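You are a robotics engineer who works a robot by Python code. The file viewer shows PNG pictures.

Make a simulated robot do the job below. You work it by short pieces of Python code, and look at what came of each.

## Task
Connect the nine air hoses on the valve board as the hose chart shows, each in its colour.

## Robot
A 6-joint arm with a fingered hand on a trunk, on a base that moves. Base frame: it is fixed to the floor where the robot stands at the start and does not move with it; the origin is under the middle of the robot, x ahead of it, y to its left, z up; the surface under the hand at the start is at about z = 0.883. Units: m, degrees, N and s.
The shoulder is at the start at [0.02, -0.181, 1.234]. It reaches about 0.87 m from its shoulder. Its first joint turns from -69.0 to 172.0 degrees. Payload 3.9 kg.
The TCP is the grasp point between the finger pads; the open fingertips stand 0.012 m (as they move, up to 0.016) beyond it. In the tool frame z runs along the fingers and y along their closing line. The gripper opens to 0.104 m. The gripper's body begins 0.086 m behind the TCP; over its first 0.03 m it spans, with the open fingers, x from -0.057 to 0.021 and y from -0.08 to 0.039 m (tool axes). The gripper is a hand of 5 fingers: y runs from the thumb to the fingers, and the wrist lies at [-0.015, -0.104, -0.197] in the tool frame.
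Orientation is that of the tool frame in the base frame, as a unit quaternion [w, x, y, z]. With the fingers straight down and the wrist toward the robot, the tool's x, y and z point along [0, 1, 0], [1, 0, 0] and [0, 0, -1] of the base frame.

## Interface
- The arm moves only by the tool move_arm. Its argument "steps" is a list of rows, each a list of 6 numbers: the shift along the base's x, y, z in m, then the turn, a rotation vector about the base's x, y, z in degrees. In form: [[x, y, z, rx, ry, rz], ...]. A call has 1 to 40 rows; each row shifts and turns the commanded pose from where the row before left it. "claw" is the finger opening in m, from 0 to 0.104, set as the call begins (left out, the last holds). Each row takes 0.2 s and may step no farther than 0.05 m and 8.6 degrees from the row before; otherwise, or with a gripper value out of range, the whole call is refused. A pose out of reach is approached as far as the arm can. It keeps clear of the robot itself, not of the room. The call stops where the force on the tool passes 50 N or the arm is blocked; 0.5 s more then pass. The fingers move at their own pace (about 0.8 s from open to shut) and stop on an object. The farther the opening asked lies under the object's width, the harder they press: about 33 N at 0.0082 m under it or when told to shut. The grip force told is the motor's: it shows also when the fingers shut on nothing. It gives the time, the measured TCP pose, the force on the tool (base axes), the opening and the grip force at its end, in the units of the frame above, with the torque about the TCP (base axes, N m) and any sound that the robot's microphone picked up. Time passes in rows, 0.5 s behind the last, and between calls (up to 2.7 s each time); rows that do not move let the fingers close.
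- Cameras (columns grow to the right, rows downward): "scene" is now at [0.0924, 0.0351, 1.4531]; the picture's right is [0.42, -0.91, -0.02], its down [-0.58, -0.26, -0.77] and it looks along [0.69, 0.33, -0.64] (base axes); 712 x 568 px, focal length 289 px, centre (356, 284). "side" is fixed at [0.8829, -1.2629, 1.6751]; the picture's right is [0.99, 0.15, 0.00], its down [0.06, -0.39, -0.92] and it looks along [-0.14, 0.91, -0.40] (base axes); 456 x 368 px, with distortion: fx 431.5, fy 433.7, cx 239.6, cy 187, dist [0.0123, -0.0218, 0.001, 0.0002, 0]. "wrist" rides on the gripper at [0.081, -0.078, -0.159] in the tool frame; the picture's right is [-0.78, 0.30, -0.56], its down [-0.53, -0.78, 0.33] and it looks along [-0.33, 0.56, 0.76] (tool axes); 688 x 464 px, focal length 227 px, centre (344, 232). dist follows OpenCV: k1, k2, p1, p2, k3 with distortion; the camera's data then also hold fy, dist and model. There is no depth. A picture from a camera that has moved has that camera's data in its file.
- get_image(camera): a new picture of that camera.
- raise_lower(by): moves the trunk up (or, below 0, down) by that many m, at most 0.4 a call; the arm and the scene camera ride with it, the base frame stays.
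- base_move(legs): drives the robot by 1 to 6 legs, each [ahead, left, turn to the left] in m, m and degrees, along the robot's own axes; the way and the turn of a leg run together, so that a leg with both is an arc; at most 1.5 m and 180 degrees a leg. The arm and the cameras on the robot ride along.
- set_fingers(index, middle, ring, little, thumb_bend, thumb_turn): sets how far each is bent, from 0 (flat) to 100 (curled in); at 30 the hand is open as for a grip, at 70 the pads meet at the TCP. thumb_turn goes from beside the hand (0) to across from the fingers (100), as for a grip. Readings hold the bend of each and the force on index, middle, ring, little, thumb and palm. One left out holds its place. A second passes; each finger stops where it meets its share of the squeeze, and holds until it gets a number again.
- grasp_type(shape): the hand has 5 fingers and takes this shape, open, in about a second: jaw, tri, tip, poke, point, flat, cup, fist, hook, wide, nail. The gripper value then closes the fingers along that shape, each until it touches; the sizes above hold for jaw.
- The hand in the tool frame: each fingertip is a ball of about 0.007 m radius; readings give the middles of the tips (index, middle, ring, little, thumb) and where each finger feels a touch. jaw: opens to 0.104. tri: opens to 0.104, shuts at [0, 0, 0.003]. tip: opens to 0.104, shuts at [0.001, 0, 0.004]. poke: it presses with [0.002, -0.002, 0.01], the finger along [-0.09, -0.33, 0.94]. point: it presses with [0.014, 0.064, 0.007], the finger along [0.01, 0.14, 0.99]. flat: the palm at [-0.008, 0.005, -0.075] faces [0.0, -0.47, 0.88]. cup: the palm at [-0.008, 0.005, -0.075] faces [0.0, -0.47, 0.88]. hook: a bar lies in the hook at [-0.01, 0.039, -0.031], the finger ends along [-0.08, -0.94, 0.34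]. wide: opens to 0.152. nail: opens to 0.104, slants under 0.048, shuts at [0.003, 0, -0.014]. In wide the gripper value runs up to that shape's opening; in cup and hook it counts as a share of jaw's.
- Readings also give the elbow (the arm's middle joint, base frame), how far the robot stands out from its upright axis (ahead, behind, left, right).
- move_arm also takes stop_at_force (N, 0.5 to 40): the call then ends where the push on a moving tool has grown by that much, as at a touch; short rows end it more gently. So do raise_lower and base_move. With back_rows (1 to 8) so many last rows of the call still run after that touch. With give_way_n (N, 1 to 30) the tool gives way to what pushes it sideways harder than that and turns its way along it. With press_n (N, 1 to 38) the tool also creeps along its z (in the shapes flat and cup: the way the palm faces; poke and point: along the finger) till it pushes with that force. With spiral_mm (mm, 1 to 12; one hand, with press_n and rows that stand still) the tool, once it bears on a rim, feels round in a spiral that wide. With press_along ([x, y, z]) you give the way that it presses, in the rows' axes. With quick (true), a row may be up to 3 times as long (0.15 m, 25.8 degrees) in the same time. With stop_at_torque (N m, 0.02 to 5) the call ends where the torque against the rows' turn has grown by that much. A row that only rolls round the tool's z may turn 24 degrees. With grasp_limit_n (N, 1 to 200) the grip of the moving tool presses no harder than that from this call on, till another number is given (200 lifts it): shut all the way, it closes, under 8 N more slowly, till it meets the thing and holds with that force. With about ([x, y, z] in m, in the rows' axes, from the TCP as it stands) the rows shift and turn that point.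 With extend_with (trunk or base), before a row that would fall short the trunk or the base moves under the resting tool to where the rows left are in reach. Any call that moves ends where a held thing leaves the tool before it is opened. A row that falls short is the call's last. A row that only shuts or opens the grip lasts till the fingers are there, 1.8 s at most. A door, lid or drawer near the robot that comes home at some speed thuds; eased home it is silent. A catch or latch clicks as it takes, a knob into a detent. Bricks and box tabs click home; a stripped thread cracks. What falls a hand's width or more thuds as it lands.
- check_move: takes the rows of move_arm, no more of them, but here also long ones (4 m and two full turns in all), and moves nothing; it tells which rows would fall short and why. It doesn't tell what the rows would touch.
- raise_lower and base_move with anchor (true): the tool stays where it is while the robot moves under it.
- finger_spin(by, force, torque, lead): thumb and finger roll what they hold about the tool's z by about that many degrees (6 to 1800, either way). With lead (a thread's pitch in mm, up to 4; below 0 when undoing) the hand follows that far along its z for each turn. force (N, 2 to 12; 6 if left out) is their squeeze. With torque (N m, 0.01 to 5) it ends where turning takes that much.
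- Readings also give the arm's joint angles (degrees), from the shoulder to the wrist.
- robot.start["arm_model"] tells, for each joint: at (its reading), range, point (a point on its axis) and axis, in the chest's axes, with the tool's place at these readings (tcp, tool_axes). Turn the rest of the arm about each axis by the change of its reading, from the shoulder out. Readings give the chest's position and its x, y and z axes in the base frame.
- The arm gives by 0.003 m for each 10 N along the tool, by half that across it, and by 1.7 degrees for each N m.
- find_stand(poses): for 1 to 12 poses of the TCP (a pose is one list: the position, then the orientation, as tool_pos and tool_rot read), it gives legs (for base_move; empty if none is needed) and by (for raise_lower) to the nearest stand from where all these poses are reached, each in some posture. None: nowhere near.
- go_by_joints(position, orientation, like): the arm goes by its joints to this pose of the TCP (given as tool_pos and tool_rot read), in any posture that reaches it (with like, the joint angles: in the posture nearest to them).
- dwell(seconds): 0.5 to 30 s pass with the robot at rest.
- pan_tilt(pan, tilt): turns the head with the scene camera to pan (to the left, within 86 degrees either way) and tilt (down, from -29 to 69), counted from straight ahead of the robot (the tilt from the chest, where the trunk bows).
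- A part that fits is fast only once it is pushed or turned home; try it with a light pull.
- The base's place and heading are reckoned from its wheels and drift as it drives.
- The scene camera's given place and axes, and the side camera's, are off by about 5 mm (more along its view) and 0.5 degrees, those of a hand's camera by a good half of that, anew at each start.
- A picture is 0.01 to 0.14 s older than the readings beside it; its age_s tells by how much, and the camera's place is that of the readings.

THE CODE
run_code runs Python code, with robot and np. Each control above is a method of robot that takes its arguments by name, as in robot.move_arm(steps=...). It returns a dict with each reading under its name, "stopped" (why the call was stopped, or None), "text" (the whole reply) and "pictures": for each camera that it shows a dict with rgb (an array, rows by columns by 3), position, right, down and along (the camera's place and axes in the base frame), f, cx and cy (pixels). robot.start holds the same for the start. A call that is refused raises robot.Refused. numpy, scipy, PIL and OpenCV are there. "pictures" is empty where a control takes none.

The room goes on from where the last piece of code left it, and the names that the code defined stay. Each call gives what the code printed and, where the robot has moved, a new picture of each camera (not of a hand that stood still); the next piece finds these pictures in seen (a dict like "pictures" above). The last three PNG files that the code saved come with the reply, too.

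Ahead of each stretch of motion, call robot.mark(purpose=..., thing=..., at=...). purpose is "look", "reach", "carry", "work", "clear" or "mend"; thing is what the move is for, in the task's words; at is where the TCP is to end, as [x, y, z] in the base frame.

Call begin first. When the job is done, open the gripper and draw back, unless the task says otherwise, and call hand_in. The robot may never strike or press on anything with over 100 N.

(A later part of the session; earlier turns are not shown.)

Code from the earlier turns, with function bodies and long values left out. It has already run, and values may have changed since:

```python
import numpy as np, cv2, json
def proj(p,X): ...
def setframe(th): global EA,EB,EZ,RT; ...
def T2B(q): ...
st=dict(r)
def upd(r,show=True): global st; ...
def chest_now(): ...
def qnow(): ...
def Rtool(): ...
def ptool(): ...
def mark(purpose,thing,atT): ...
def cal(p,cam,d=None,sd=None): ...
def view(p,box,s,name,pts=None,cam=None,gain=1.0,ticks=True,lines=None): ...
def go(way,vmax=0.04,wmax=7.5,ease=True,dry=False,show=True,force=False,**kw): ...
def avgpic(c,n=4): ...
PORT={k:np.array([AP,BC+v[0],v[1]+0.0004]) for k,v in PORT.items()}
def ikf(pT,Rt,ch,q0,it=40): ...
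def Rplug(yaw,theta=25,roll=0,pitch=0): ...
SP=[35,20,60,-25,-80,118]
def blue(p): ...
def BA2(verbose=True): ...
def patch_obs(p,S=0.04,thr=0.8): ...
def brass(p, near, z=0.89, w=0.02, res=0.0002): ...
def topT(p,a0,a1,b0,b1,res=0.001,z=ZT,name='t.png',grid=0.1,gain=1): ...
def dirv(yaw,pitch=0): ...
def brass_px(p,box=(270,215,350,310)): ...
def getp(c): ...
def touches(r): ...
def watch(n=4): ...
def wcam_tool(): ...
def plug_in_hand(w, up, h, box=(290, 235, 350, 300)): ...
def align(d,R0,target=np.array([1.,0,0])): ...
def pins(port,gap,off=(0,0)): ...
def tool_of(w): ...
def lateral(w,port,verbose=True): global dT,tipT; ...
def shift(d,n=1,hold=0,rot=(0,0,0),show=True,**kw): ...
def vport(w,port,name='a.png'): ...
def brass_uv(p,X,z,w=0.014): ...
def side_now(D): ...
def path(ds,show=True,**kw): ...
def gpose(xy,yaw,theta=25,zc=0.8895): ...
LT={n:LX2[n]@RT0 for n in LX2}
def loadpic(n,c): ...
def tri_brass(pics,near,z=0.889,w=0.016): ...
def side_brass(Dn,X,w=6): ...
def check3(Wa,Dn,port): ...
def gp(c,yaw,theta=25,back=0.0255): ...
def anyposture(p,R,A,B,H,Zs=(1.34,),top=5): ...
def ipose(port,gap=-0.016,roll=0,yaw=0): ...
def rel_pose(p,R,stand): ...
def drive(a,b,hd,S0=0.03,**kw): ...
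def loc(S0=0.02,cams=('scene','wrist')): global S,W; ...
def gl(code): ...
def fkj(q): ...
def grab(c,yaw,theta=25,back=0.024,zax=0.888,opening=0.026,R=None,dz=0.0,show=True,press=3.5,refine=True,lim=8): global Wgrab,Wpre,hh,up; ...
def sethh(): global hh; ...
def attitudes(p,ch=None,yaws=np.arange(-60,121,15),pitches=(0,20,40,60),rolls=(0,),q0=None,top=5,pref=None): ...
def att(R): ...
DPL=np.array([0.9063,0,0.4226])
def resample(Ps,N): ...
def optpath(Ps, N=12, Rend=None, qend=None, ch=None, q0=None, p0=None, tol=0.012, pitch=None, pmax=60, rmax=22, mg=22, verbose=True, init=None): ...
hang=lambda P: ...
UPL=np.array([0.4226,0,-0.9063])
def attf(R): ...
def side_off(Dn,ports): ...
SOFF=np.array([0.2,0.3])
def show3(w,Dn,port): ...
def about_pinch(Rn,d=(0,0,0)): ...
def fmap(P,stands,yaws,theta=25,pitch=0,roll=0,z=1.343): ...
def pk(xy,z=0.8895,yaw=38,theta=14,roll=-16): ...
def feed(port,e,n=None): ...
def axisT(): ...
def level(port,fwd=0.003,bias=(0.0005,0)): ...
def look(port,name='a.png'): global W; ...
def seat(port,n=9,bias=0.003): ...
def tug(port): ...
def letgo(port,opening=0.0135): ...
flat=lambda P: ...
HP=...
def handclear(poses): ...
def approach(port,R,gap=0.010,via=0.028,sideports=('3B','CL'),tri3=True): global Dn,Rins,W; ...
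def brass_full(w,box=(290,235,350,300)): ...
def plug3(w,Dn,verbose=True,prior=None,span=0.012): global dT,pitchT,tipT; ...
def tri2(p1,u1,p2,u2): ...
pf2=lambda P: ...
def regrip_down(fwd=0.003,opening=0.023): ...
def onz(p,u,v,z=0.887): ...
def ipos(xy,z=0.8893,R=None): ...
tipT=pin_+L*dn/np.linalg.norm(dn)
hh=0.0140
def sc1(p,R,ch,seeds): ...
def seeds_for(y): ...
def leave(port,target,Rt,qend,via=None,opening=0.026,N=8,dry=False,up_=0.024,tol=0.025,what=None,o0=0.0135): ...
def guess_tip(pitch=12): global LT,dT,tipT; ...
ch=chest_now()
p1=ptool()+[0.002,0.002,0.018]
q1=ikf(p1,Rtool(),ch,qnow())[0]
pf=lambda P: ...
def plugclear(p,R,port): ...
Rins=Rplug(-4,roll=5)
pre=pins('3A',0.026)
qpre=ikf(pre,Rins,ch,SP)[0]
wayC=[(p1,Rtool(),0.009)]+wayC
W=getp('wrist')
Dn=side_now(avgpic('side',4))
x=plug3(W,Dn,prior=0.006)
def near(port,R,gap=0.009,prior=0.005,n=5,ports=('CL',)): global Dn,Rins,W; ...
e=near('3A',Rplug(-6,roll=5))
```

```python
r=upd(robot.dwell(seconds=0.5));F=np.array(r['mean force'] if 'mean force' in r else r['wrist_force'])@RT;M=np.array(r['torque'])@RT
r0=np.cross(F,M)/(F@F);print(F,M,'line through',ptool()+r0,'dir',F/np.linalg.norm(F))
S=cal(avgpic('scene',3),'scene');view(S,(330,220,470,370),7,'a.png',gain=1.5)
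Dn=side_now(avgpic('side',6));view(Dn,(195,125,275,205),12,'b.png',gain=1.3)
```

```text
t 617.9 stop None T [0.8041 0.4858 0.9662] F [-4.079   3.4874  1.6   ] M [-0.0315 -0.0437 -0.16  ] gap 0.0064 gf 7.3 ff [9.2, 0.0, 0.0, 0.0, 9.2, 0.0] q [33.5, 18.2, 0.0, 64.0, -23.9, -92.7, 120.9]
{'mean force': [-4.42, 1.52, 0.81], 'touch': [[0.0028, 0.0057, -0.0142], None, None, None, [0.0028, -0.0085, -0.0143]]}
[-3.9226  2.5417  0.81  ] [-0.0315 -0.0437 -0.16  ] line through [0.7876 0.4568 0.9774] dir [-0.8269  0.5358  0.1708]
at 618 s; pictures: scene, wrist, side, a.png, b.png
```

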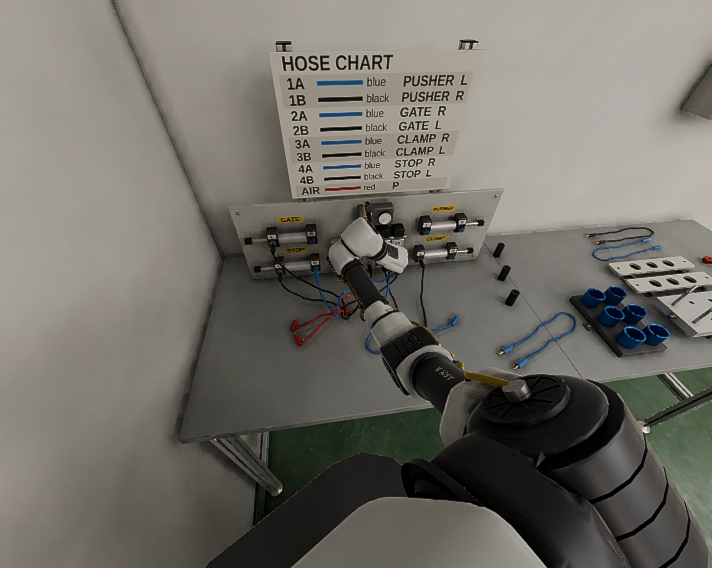

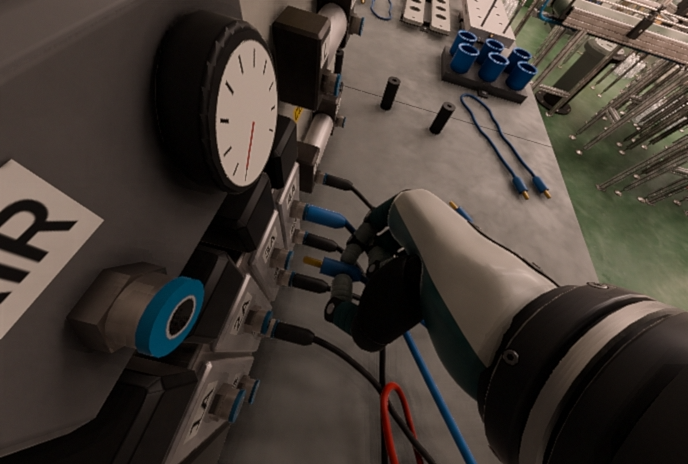

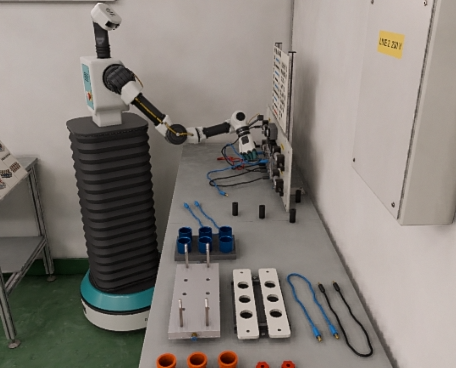

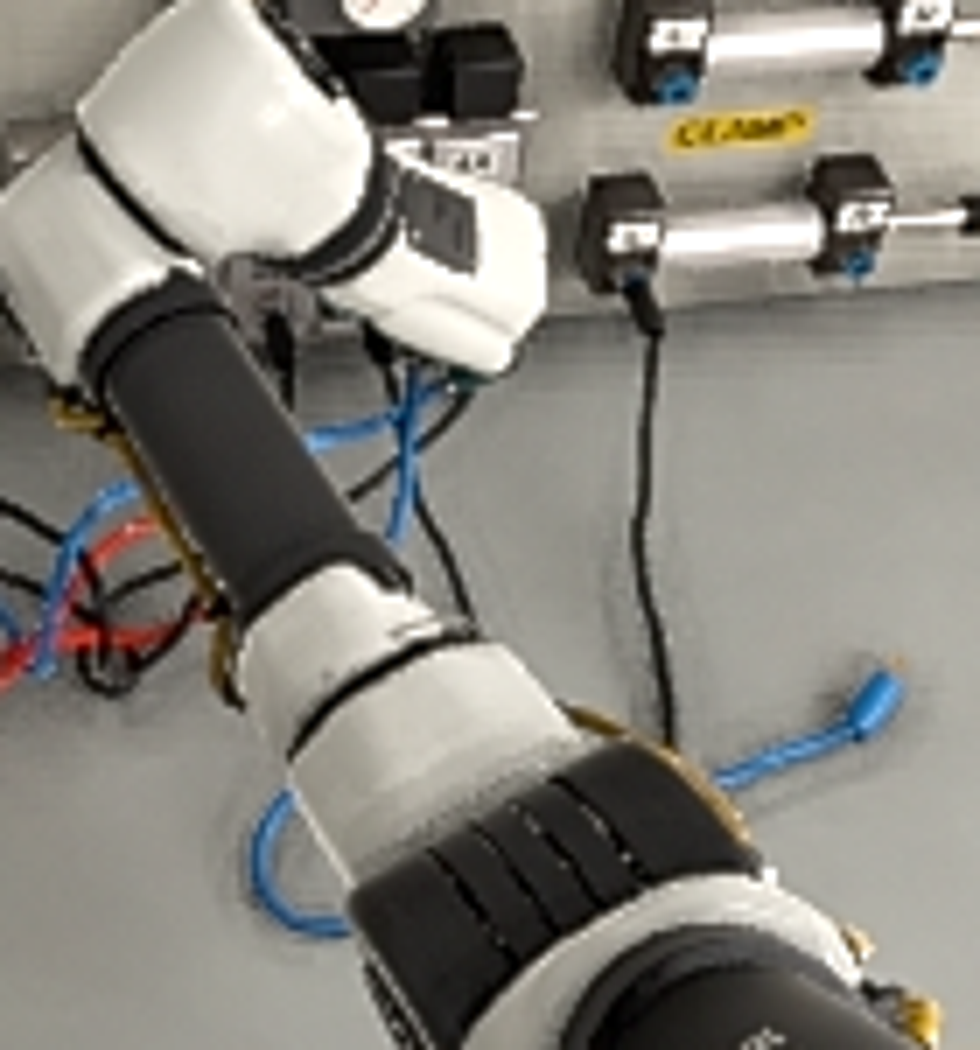

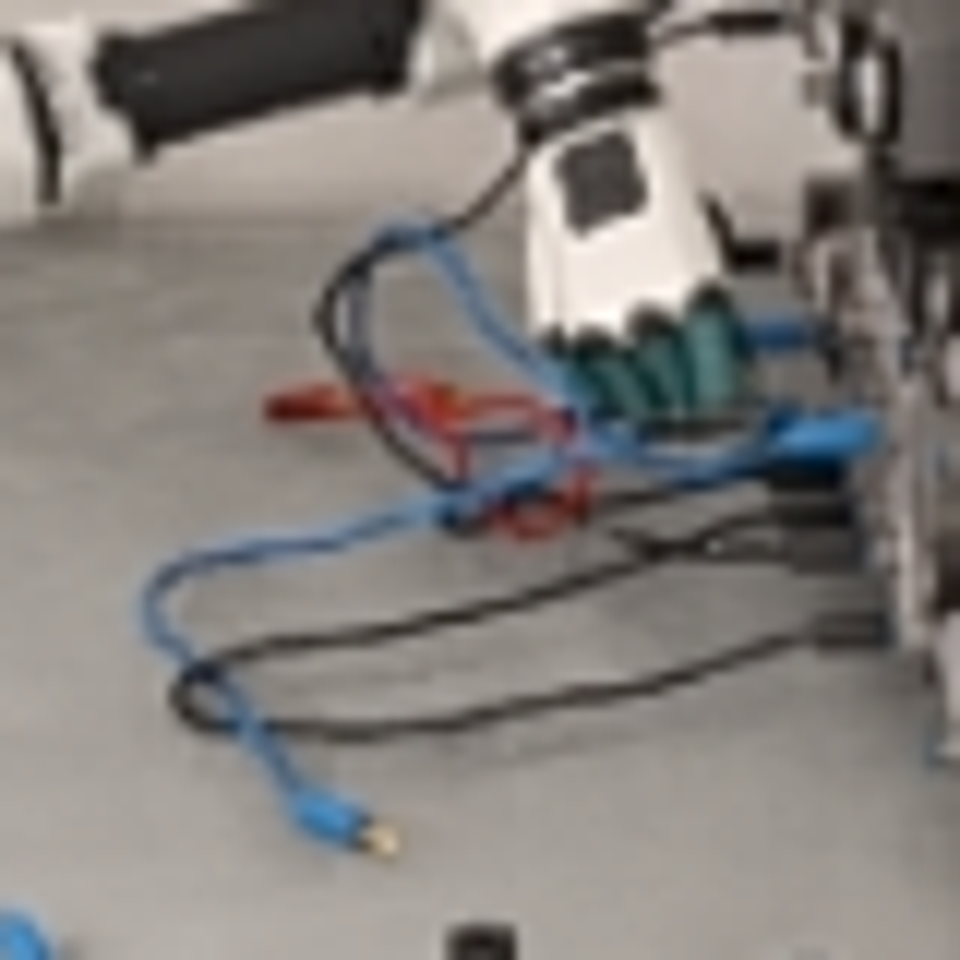

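```python
W=getp('wrist');hh=0.0138;e=lateral(W,'3A')
Rins=Rplug(-4,roll=2);go([(pins('3A',0.009,(0,-0.001)),Rins)],vmax=0.005,show=False)
r=path([[0,0,0]]*2);W=getp('wrist');Dn=side_now(avgpic('side',8));e=lateral(W,'3A');show3(W,Dn,'3A')
```

```text
tip-port mm [-8.  -5.1 -7. ] yaw,pitch [-2.5  0.1] tipT [ 0.0338 -0.0059  0.0006] [ 6.1 17.4]
t 620.0 stop None T [0.8041 0.4883 0.9754] F [-0.4123 -0.0005 -0.7   ] M [-0.0339 -0.0122  0.02  ] gap 0.0064 gf 8.3 ff [8.6, 0.0, 0.1, 0.0, 8.6, 0.1] q [32.6, 17.7, 0.0, 66.2, -26.4, -92.2, 118.0]
{'mean force': [-0.13, -0.09, 0.2], 'touch': [[0.0021, 0.0044, -0.0146], None, None, None, [0.0031, -0.0075, -0.014]], "joints allow a turn about the tool's z of": [70.0, -270.0]}
tip-port mm [-7.  -0.5  1.2] yaw,pitch [0.2 0.6] tipT [ 0.0338 -0.0059  0.0006] [ 6.3 17.5]
at 620 s; pictures: scene, wrist, side, a.png
```

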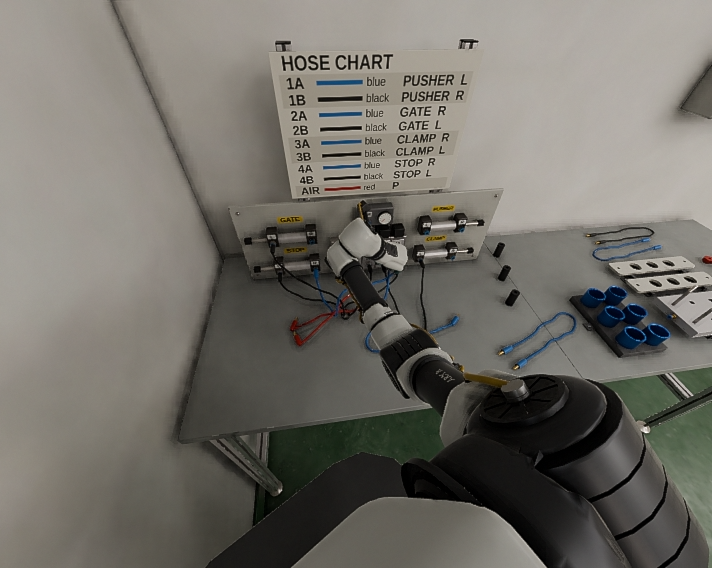

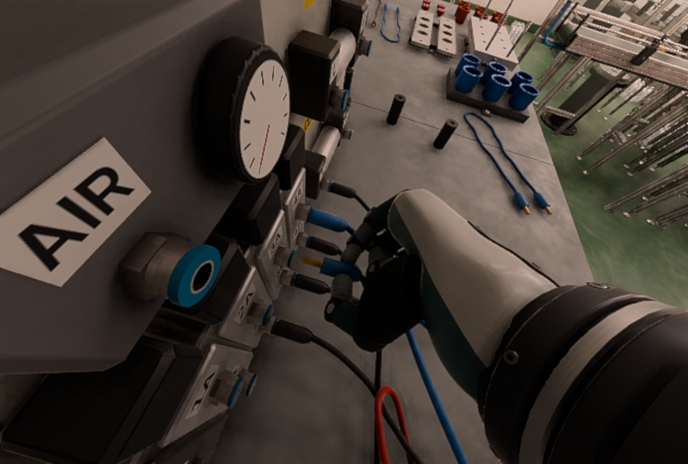

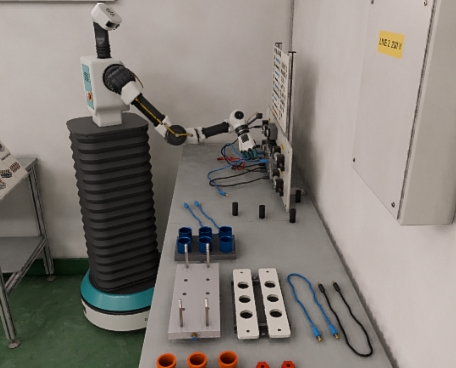

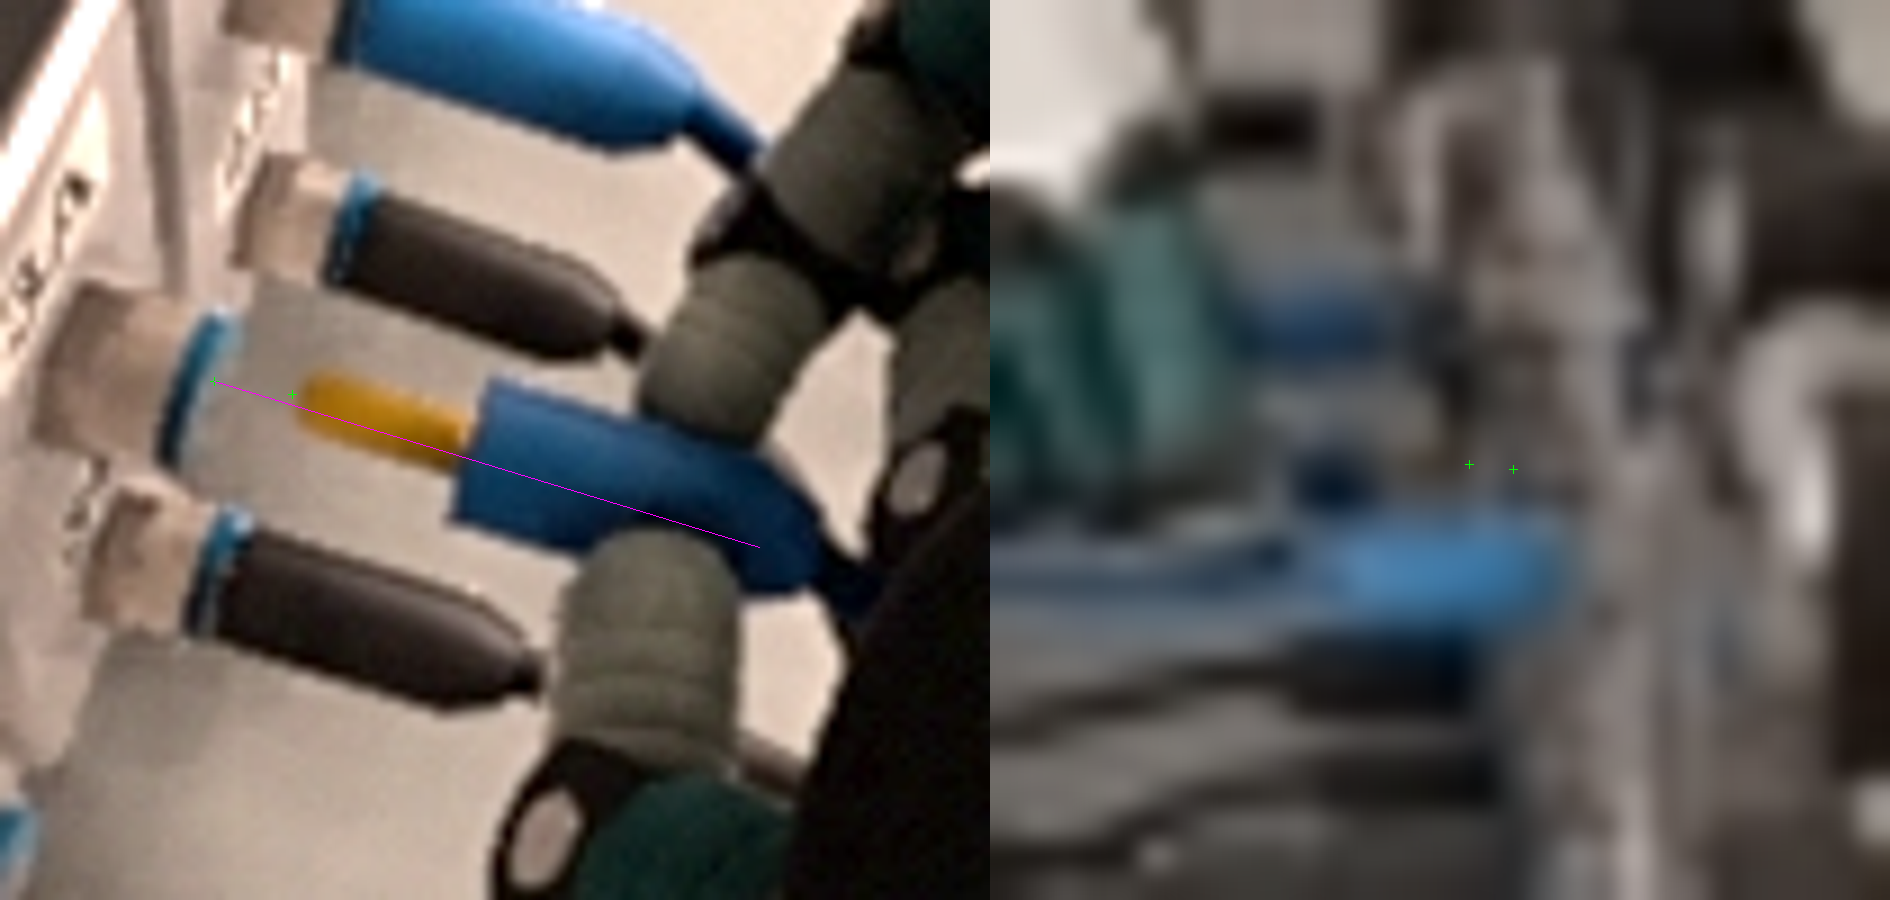

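```python
Dn=side_now(avgpic('side',24));p,R=tool_of(W);Xb=p+R@(tipT-0.008*dT);u=proj(Dn,T2B(Xb))+SOFF;print(u,proj(Dn,T2B(Xb+[0,0,0.005]))+SOFF)
a=Dn['rgb'].astype(float);r0,c0=int(u[1]),int(u[0])
np.set_printoptions(linewidth=200)
print('cols',list(range(c0-4,c0+4)))
for rr in range(r0-4,r0+4): print(rr,(a[rr,c0-4:c0+4,0]-a[rr,c0-4:c0+4,2]).astype(int),a[rr,c0-4:c0+4].mean(1).astype(int))
```

```text
[263.5035 157.8362] [263.527  156.8307]
cols [259, 260, 261, 262, 263, 264, 265, 266]
153 [-34 -32 -23 -12  -6  -1   4   9] [34 33 31 34 24 30 36 37]
154 [-16 -15 -10  -4  -1   1   3   7] [47 50 50 52 31 14 32 50]
155 [-5 -5 -2  3  5  4  4  6] [73 67 66 67 59 19 32 43]
156 [ -9 -10  -4   6  10   8   6   6] [64 54 56 67 64 31 46 50]
157 [-15 -17  -8   3  10   9   4   2] [31 25 35 49 42 36 58 49]
158 [-16 -22 -19 -11  -6  -8 -12 -12] [26 14 28 51 52 51 61 46]
159 [-22 -34 -43 -44 -44 -45 -47 -42] [58 52 61 71 71 67 79 73]
160 [-34 -51 -68 -77 -80 -82 -80 -70] [62 78 91 89 87 85 83 76]
at 620 s; pictures: none, as the robot has not moved
```

```python
e=np.array([-0.0075,0.0004,0.0033]);tipT=Rtool().T@(PORT['3A']+e-ptool())
mark('work','blue hose plug into 3A',pins('3A',-0.016))
x=feed('3A',e,n=9);look('3A');print(st['finger forces'],st.get('touch'),st['torque'])
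```

```text
feed: stop True tip-port [-0.1 -0.7  1.3] F [-2.2  0.2  0.5]
brass (array([313.4, 262.5]), np.float64(16.8), array([ 6.1, 16.1]))
[9.0, 0.0, 0.0, 0.0, 9.1, 0.0] [[0.0032, 0.0046, -0.014], None, None, None, [0.0031, -0.0079, -0.0141]] [-0.03, -0.02, -0.09]
at 622 s; pictures: scene, wrist, side, a.png
```

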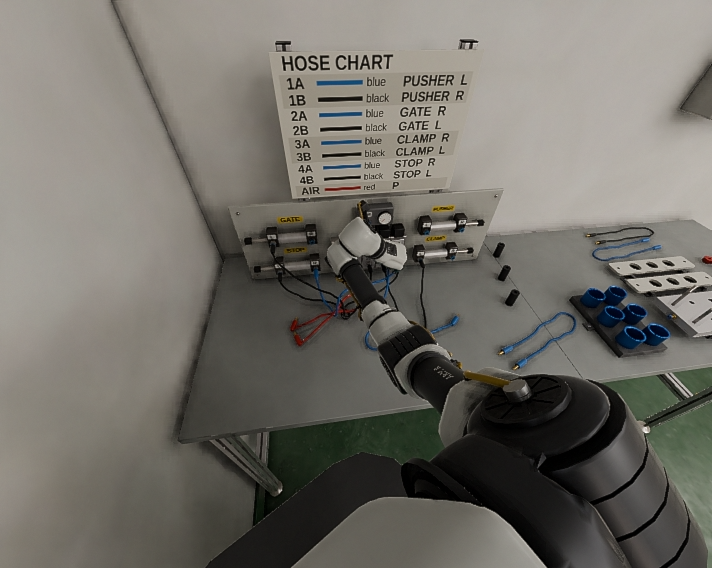

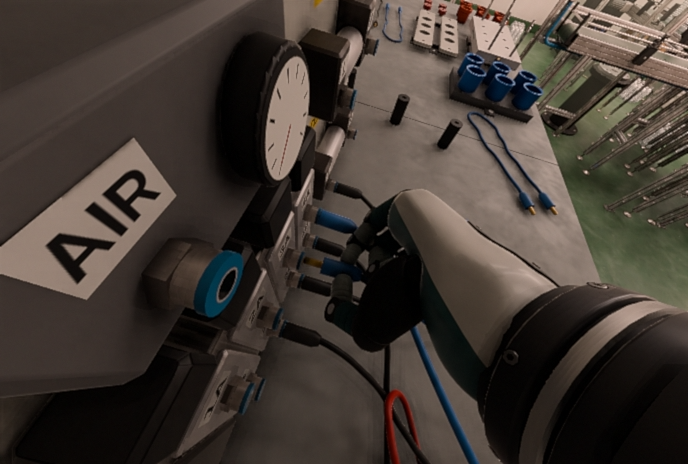

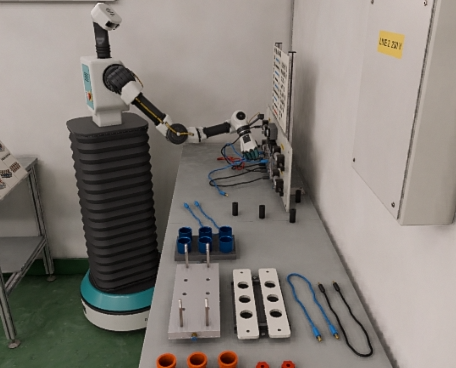

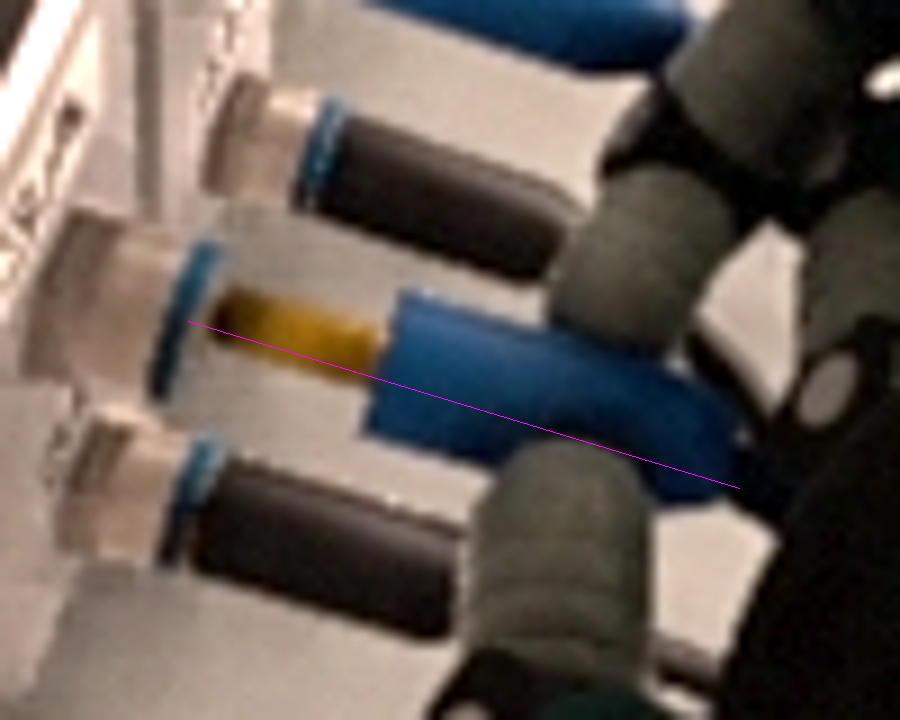

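```python
Rins=Rplug(-4,roll=-5);tp=ptool()+Rtool()@tipT+[0,0.0012,-0.0005]
go([(tp-Rins@tipT,Rins)],wmax=2.5,ease=False,show=False);W=getp('wrist');print((ptool()+Rtool()@tipT-PORT['3A'])*1000,np.array(st['wrist_force'])@RT)
r=path([[0.0014,0,0]]*5,stop_at_force=3.5);look('3A');print((ptool()+Rtool()@tipT-PORT['3A'])*1000)
```

```text
[ 1.0693 -1.1342 -1.6828] [-1.698   0.2161  0.4   ]
t 624.3 stop stopped in row 3: the force on the tool changed by as much as was asked; the commanded pose now lies on the row's line, as far along as the tool got T [0.8125 0.4839 0.9733] F [-4.2694  0.6495  0.7   ] M [-0.0048 -0.0194  0.    ] gap 0.0064 gf 8.2 ff [8.9, 0.1, 0.0, 0.1, 9.3, 0.1] q [36.0, 15.4, 0.0, 57.1, -35.5, -89.5, 118.8]
{'touch': [[0.0025, 0.0049, -0.0129], None, None, None, [0.003, -0.0075, -0.0135]], "joints allow a turn about the tool's z of": [60.0, -230.0], 'stopped in row 3': "the force on the tool changed by as much as was asked; the commanded pose now lies on the row's line, as far along as the tool got"}
brass (array([313.6, 263.4]), np.float64(14.7), array([ 5.9, 16.8]))
[ 1.2161 -2.2012  0.1172]
at 624 s; pictures: scene, wrist, side, a.png
```

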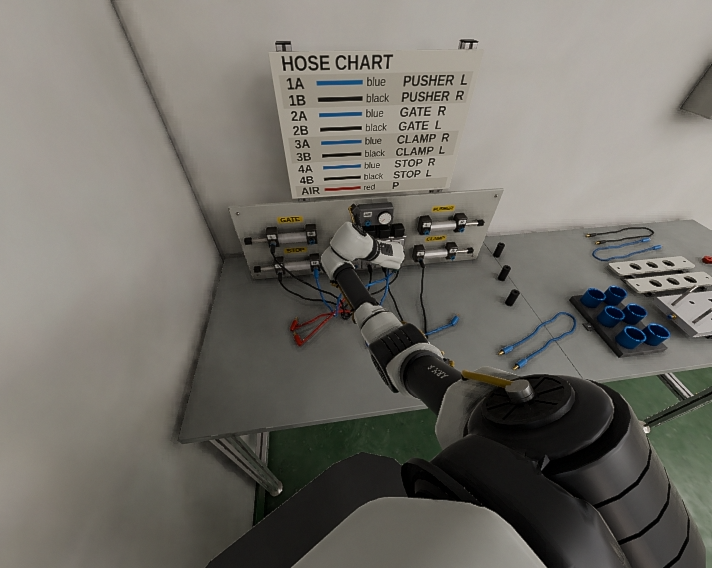

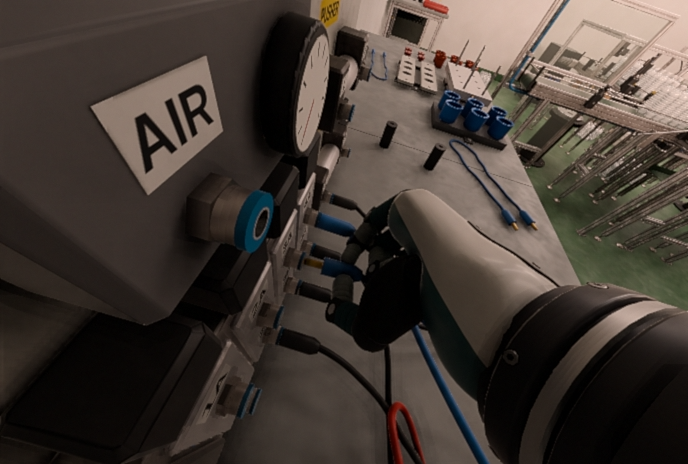

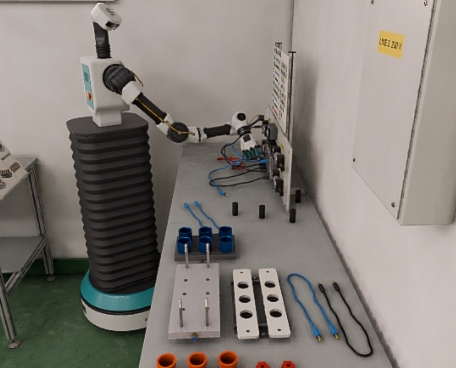

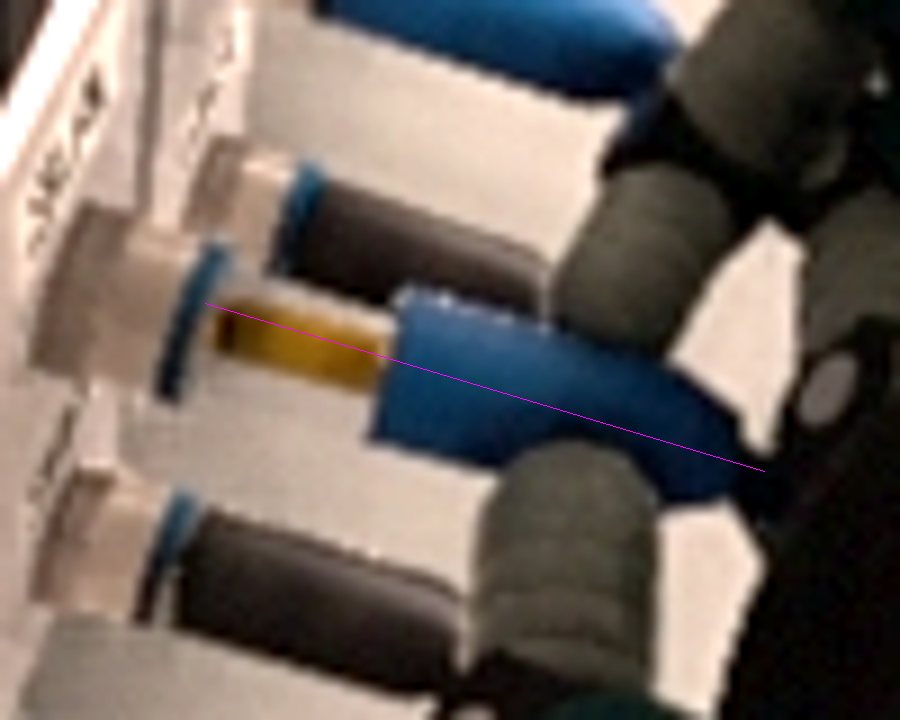

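```python
Dn=side_now(avgpic('side',24));p,R=tool_of(W);Xb=p+R@(tipT-0.008*dT);u=proj(Dn,T2B(Xb))+SOFF;print(u,'port',proj(Dn,T2B(PORT['3A']))+SOFF,'4A',proj(Dn,T2B(PORT['4A']-[0.015,0,0]))+SOFF)
a=Dn['rgb'].astype(float);r0,c0=int(u[1]),int(u[0])
print('cols',list(range(c0-5,c0+5)))
for rr in range(r0-3,r0+7): print(rr,(a[rr,c0-5:c0+5,0]-a[rr,c0-5:c0+5,2]).astype(int),a[rr,c0-5:c0+5].mean(1).astype(int))
view(Dn,(u[0]-15,u[1]-15,u[0]+15,u[1]+15),30,'a.png',gain=1.6,pts=[PORT['3A']])
W=cal(avgpic('wrist',6),'wrist');view(W,(290,245,345,285),20,'b.png',gain=3)
```

```text
[265.2825 158.2443] port [266.6396 157.9563] 4A [264.5174 161.2355]
cols [260, 261, 262, 263, 264, 265, 266, 267, 268, 269]
155 [-1  1  4  4  4  4  7 10 10  5] [65 70 69 59 18 32 46 49 71 88]
156 [ 2  1  3  5  6  7  7 10 11  9] [56 70 69 64 27 46 52 57 60 83]
157 [-4 -8 -7  0  6  7  6  8 10 10] [29 37 37 47 38 54 51 62 59 79]
158 [-13 -24 -26 -17  -8  -7  -6  -1   6  10] [22 19 22 36 43 45 38 51 46 73]
159 [-32 -49 -57 -52 -46 -43 -38 -24  -4   8] [26 30 36 46 53 70 74 77 65 82]
160 [-52 -73 -85 -86 -84 -80 -69 -45 -16   4] [43 88 86 86 85 83 76 66 70 86]
161 [-54 -72 -84 -87 -88 -85 -71 -47 -17   3] [68 91 88 86 81 77 69 59 68 78]
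162 [-34 -47 -54 -58 -60 -57 -45 -27  -8   4] [72 63 57 55 51 56 56 54 64 55]
163 [-12 -19 -23 -26 -29 -26 -17  -7   2   7] [27 21 18 18 17 35 50 57 62 68]
164 [ -2  -3  -5  -7 -10 -10  -4   3   7   8] [19 15 12 10  8 29 54 57 63 84]
at 624 s; pictures: a.png, b.png
```

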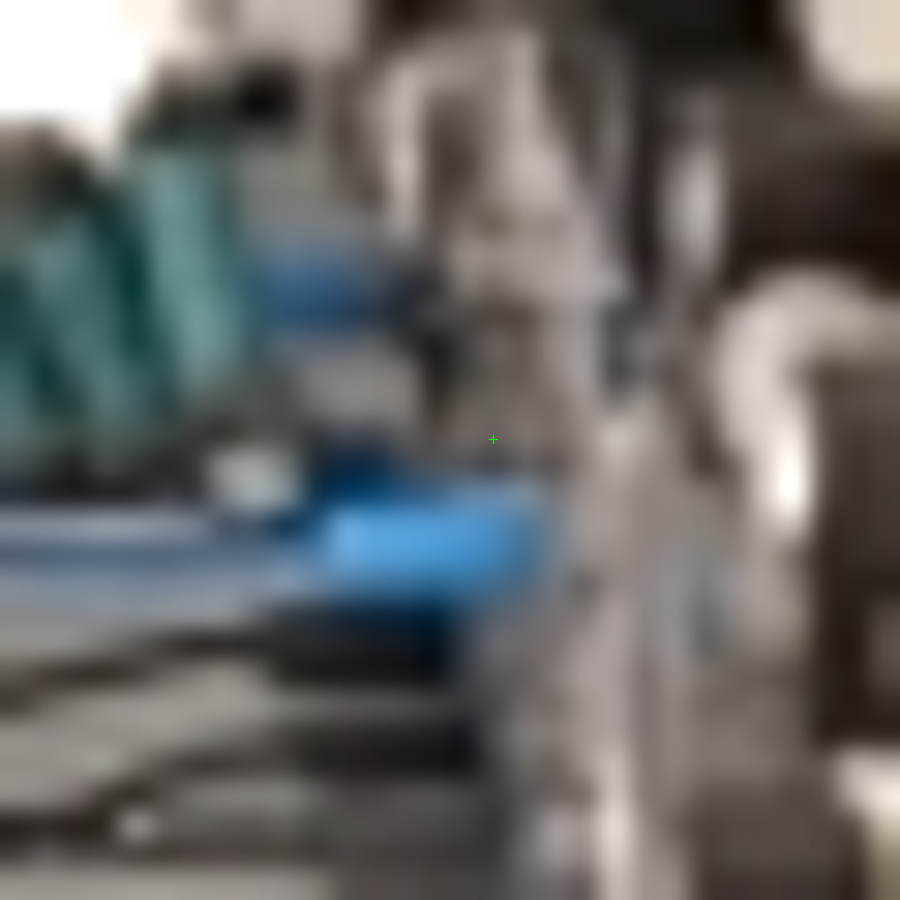

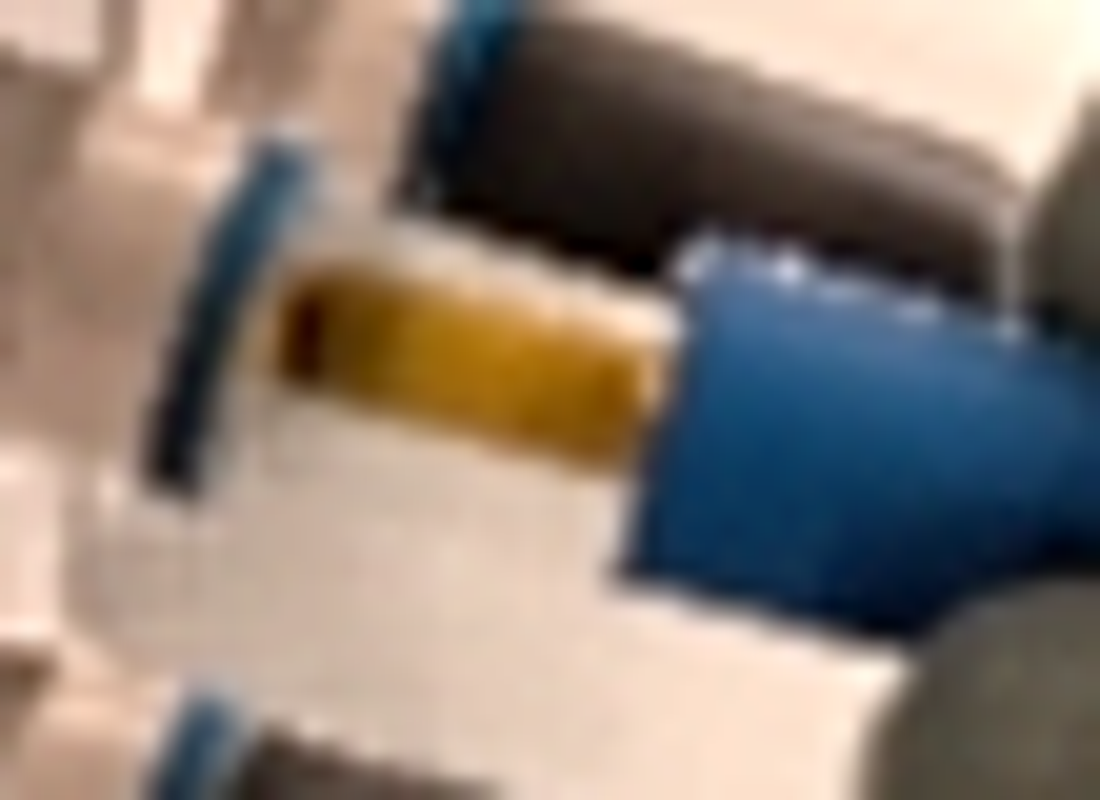

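```python
r=path([[-0.002,0.0005,0.0006],[-0.0005,0.0012,0.0018]]+[[0.0013,0,0]]*7,stop_at_force=6.5);look('3A');print((ptool()+Rtool()@axisT()-PORT['3A'])*1000)
```

```text
t 626.4 stop None T [0.8178 0.4881 0.9724] F [-3.6856 -0.7322  0.2   ] M [-0.0388 -0.0316  0.03  ] gap 0.0065 gf 8.3 ff [9.1, 0.1, 0.0, 0.0, 9.0, 0.0] q [37.4, 15.2, 0.0, 55.1, -36.0, -89.0, 119.1]
{'touch': [[0.003, 0.0055, -0.0127], None, None, None, [0.0035, -0.0078, -0.0148]], "joints allow a turn about the tool's z of": [50.0, -230.0]}
brass (array([316.3, 263.4]), np.float64(15.9), array([ 5.9, 11.6]))
[-29.1565  -1.2783  -3.1483]
at 626 s; pictures: scene, wrist, side, a.png
```

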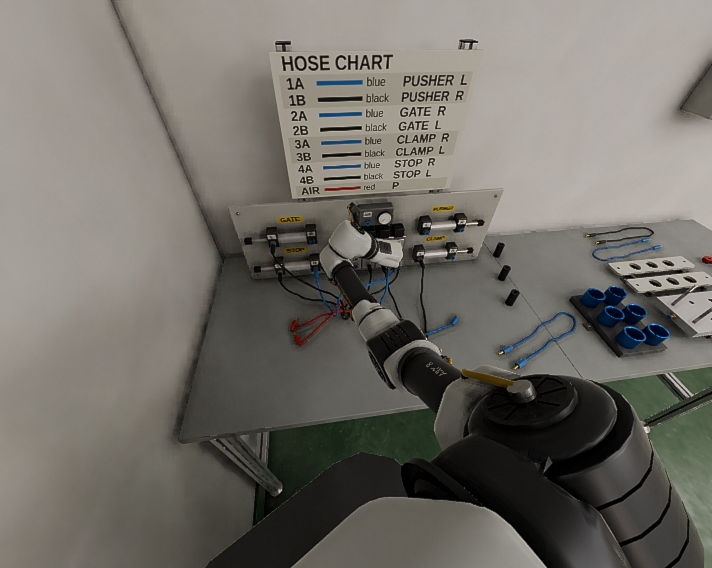

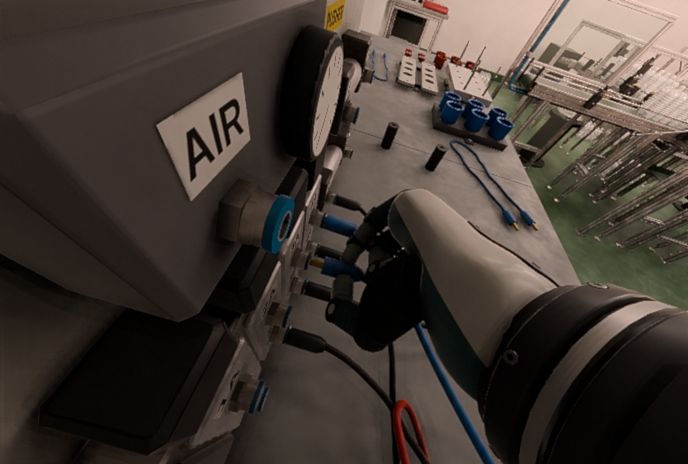

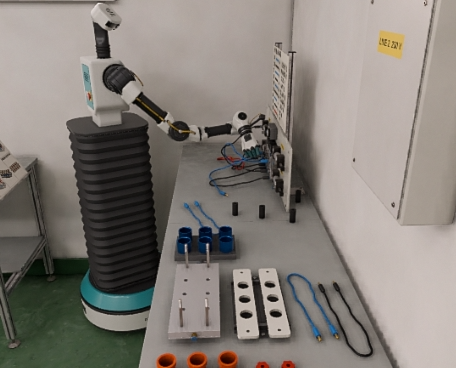

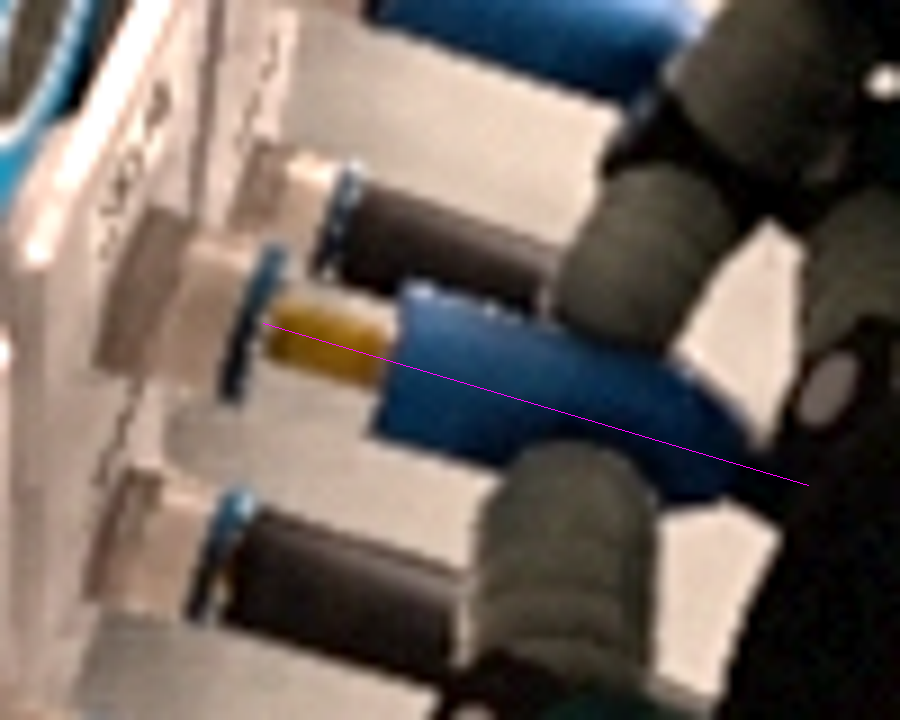

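```python
level('3A',fwd=0.002,bias=(0,-0.0005));s=seat('3A',n=9);print(s,(ptool()+Rtool()@axisT()-PORT['3A'])*1000)
```

```text
level [2.  1.3 2.6] stop False F [-3.3 -0.9 -0.5] [[0.0021, 0.0048, -0.013], None, None, None, [0.0022, -0.0078, -0.0141]]
grip [20.0, 0.0, 0.0, 0.1, 19.1, 0.0] [[0.0041, 0.0053, -0.011], None, None, None, [0.0033, -0.0077, -0.0123]] [-2.1 -0.1 -1. ]
t 630.4 stop None T [0.8301 0.4897 0.9755] F [-20.7105  -1.651    0.2   ] M [ 0.0148 -0.2304 -0.05  ] gap 0.0056 gf 22.5 ff [24.1, 0.0, 0.1, 0.0, 21.5, 0.1] q [41.8, 14.9, 0.0, 47.2, -36.9, -86.1, 120.6]
{'touch': [[0.0035, 0.0055, -0.0117], None, None, None, [0.0011, -0.0064, -0.0126]], "joints allow a turn about the tool's z of": [30.0, -210.0], 'heard': 'snap'}
brass None
True [-16.7705   0.4174  -0.0483]
at 630 s; pictures: scene, wrist, side, a.png
```

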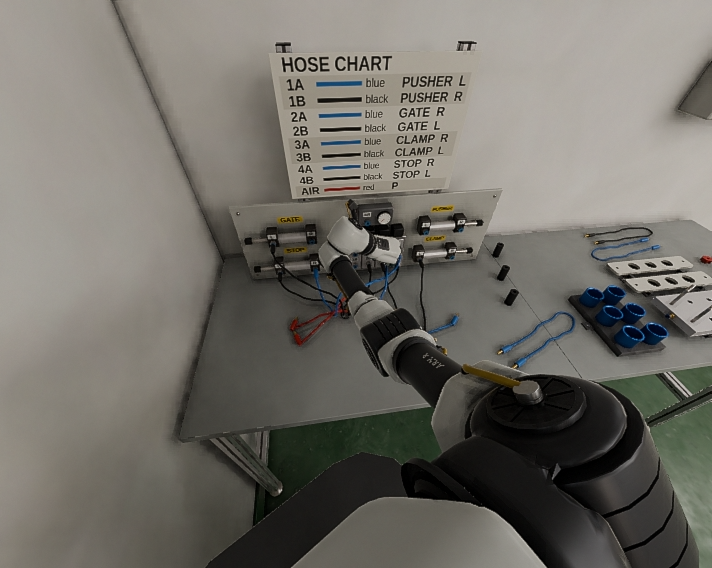

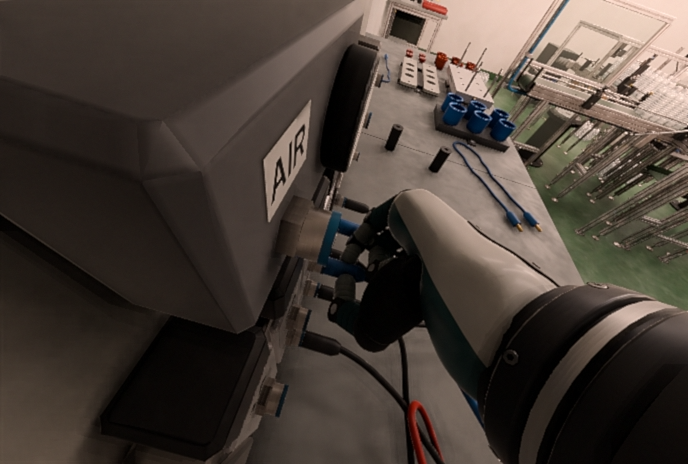

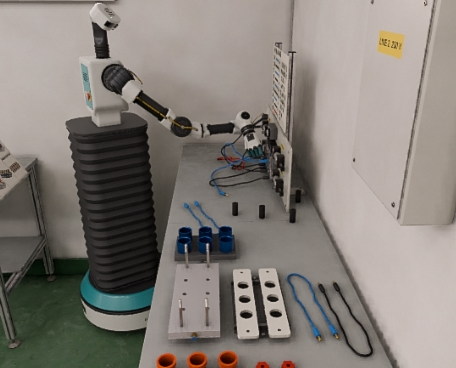

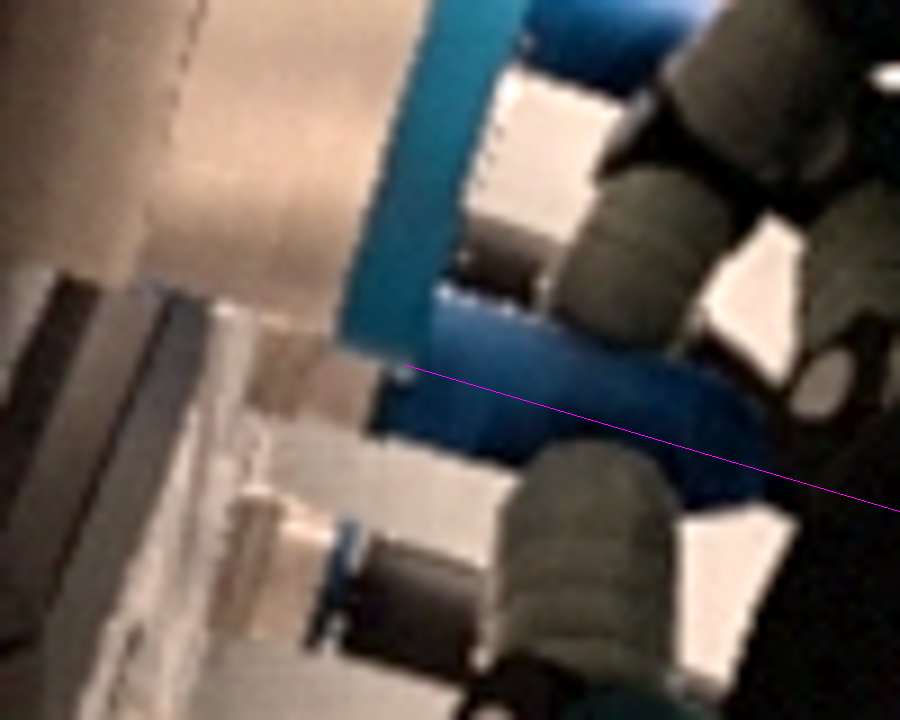

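```python
tug('3A')
S=cal(avgpic('scene',5),'scene')
topT(S,0.52,0.78,0.20,0.50,0.0004,z=0.887,name='t.png',gain=1.5,grid=0.02)
Dn=side_now(avgpic('side',8));view(Dn,(195,150,275,210),12,'a.png',gain=1.3)
```

```text
pull [ 4.7 -2.8 -1.5] back [-0.0142 -0.0008  0.0001]
brass None
at 632 s; pictures: scene, wrist, side, b.png, t.png, a.png
```

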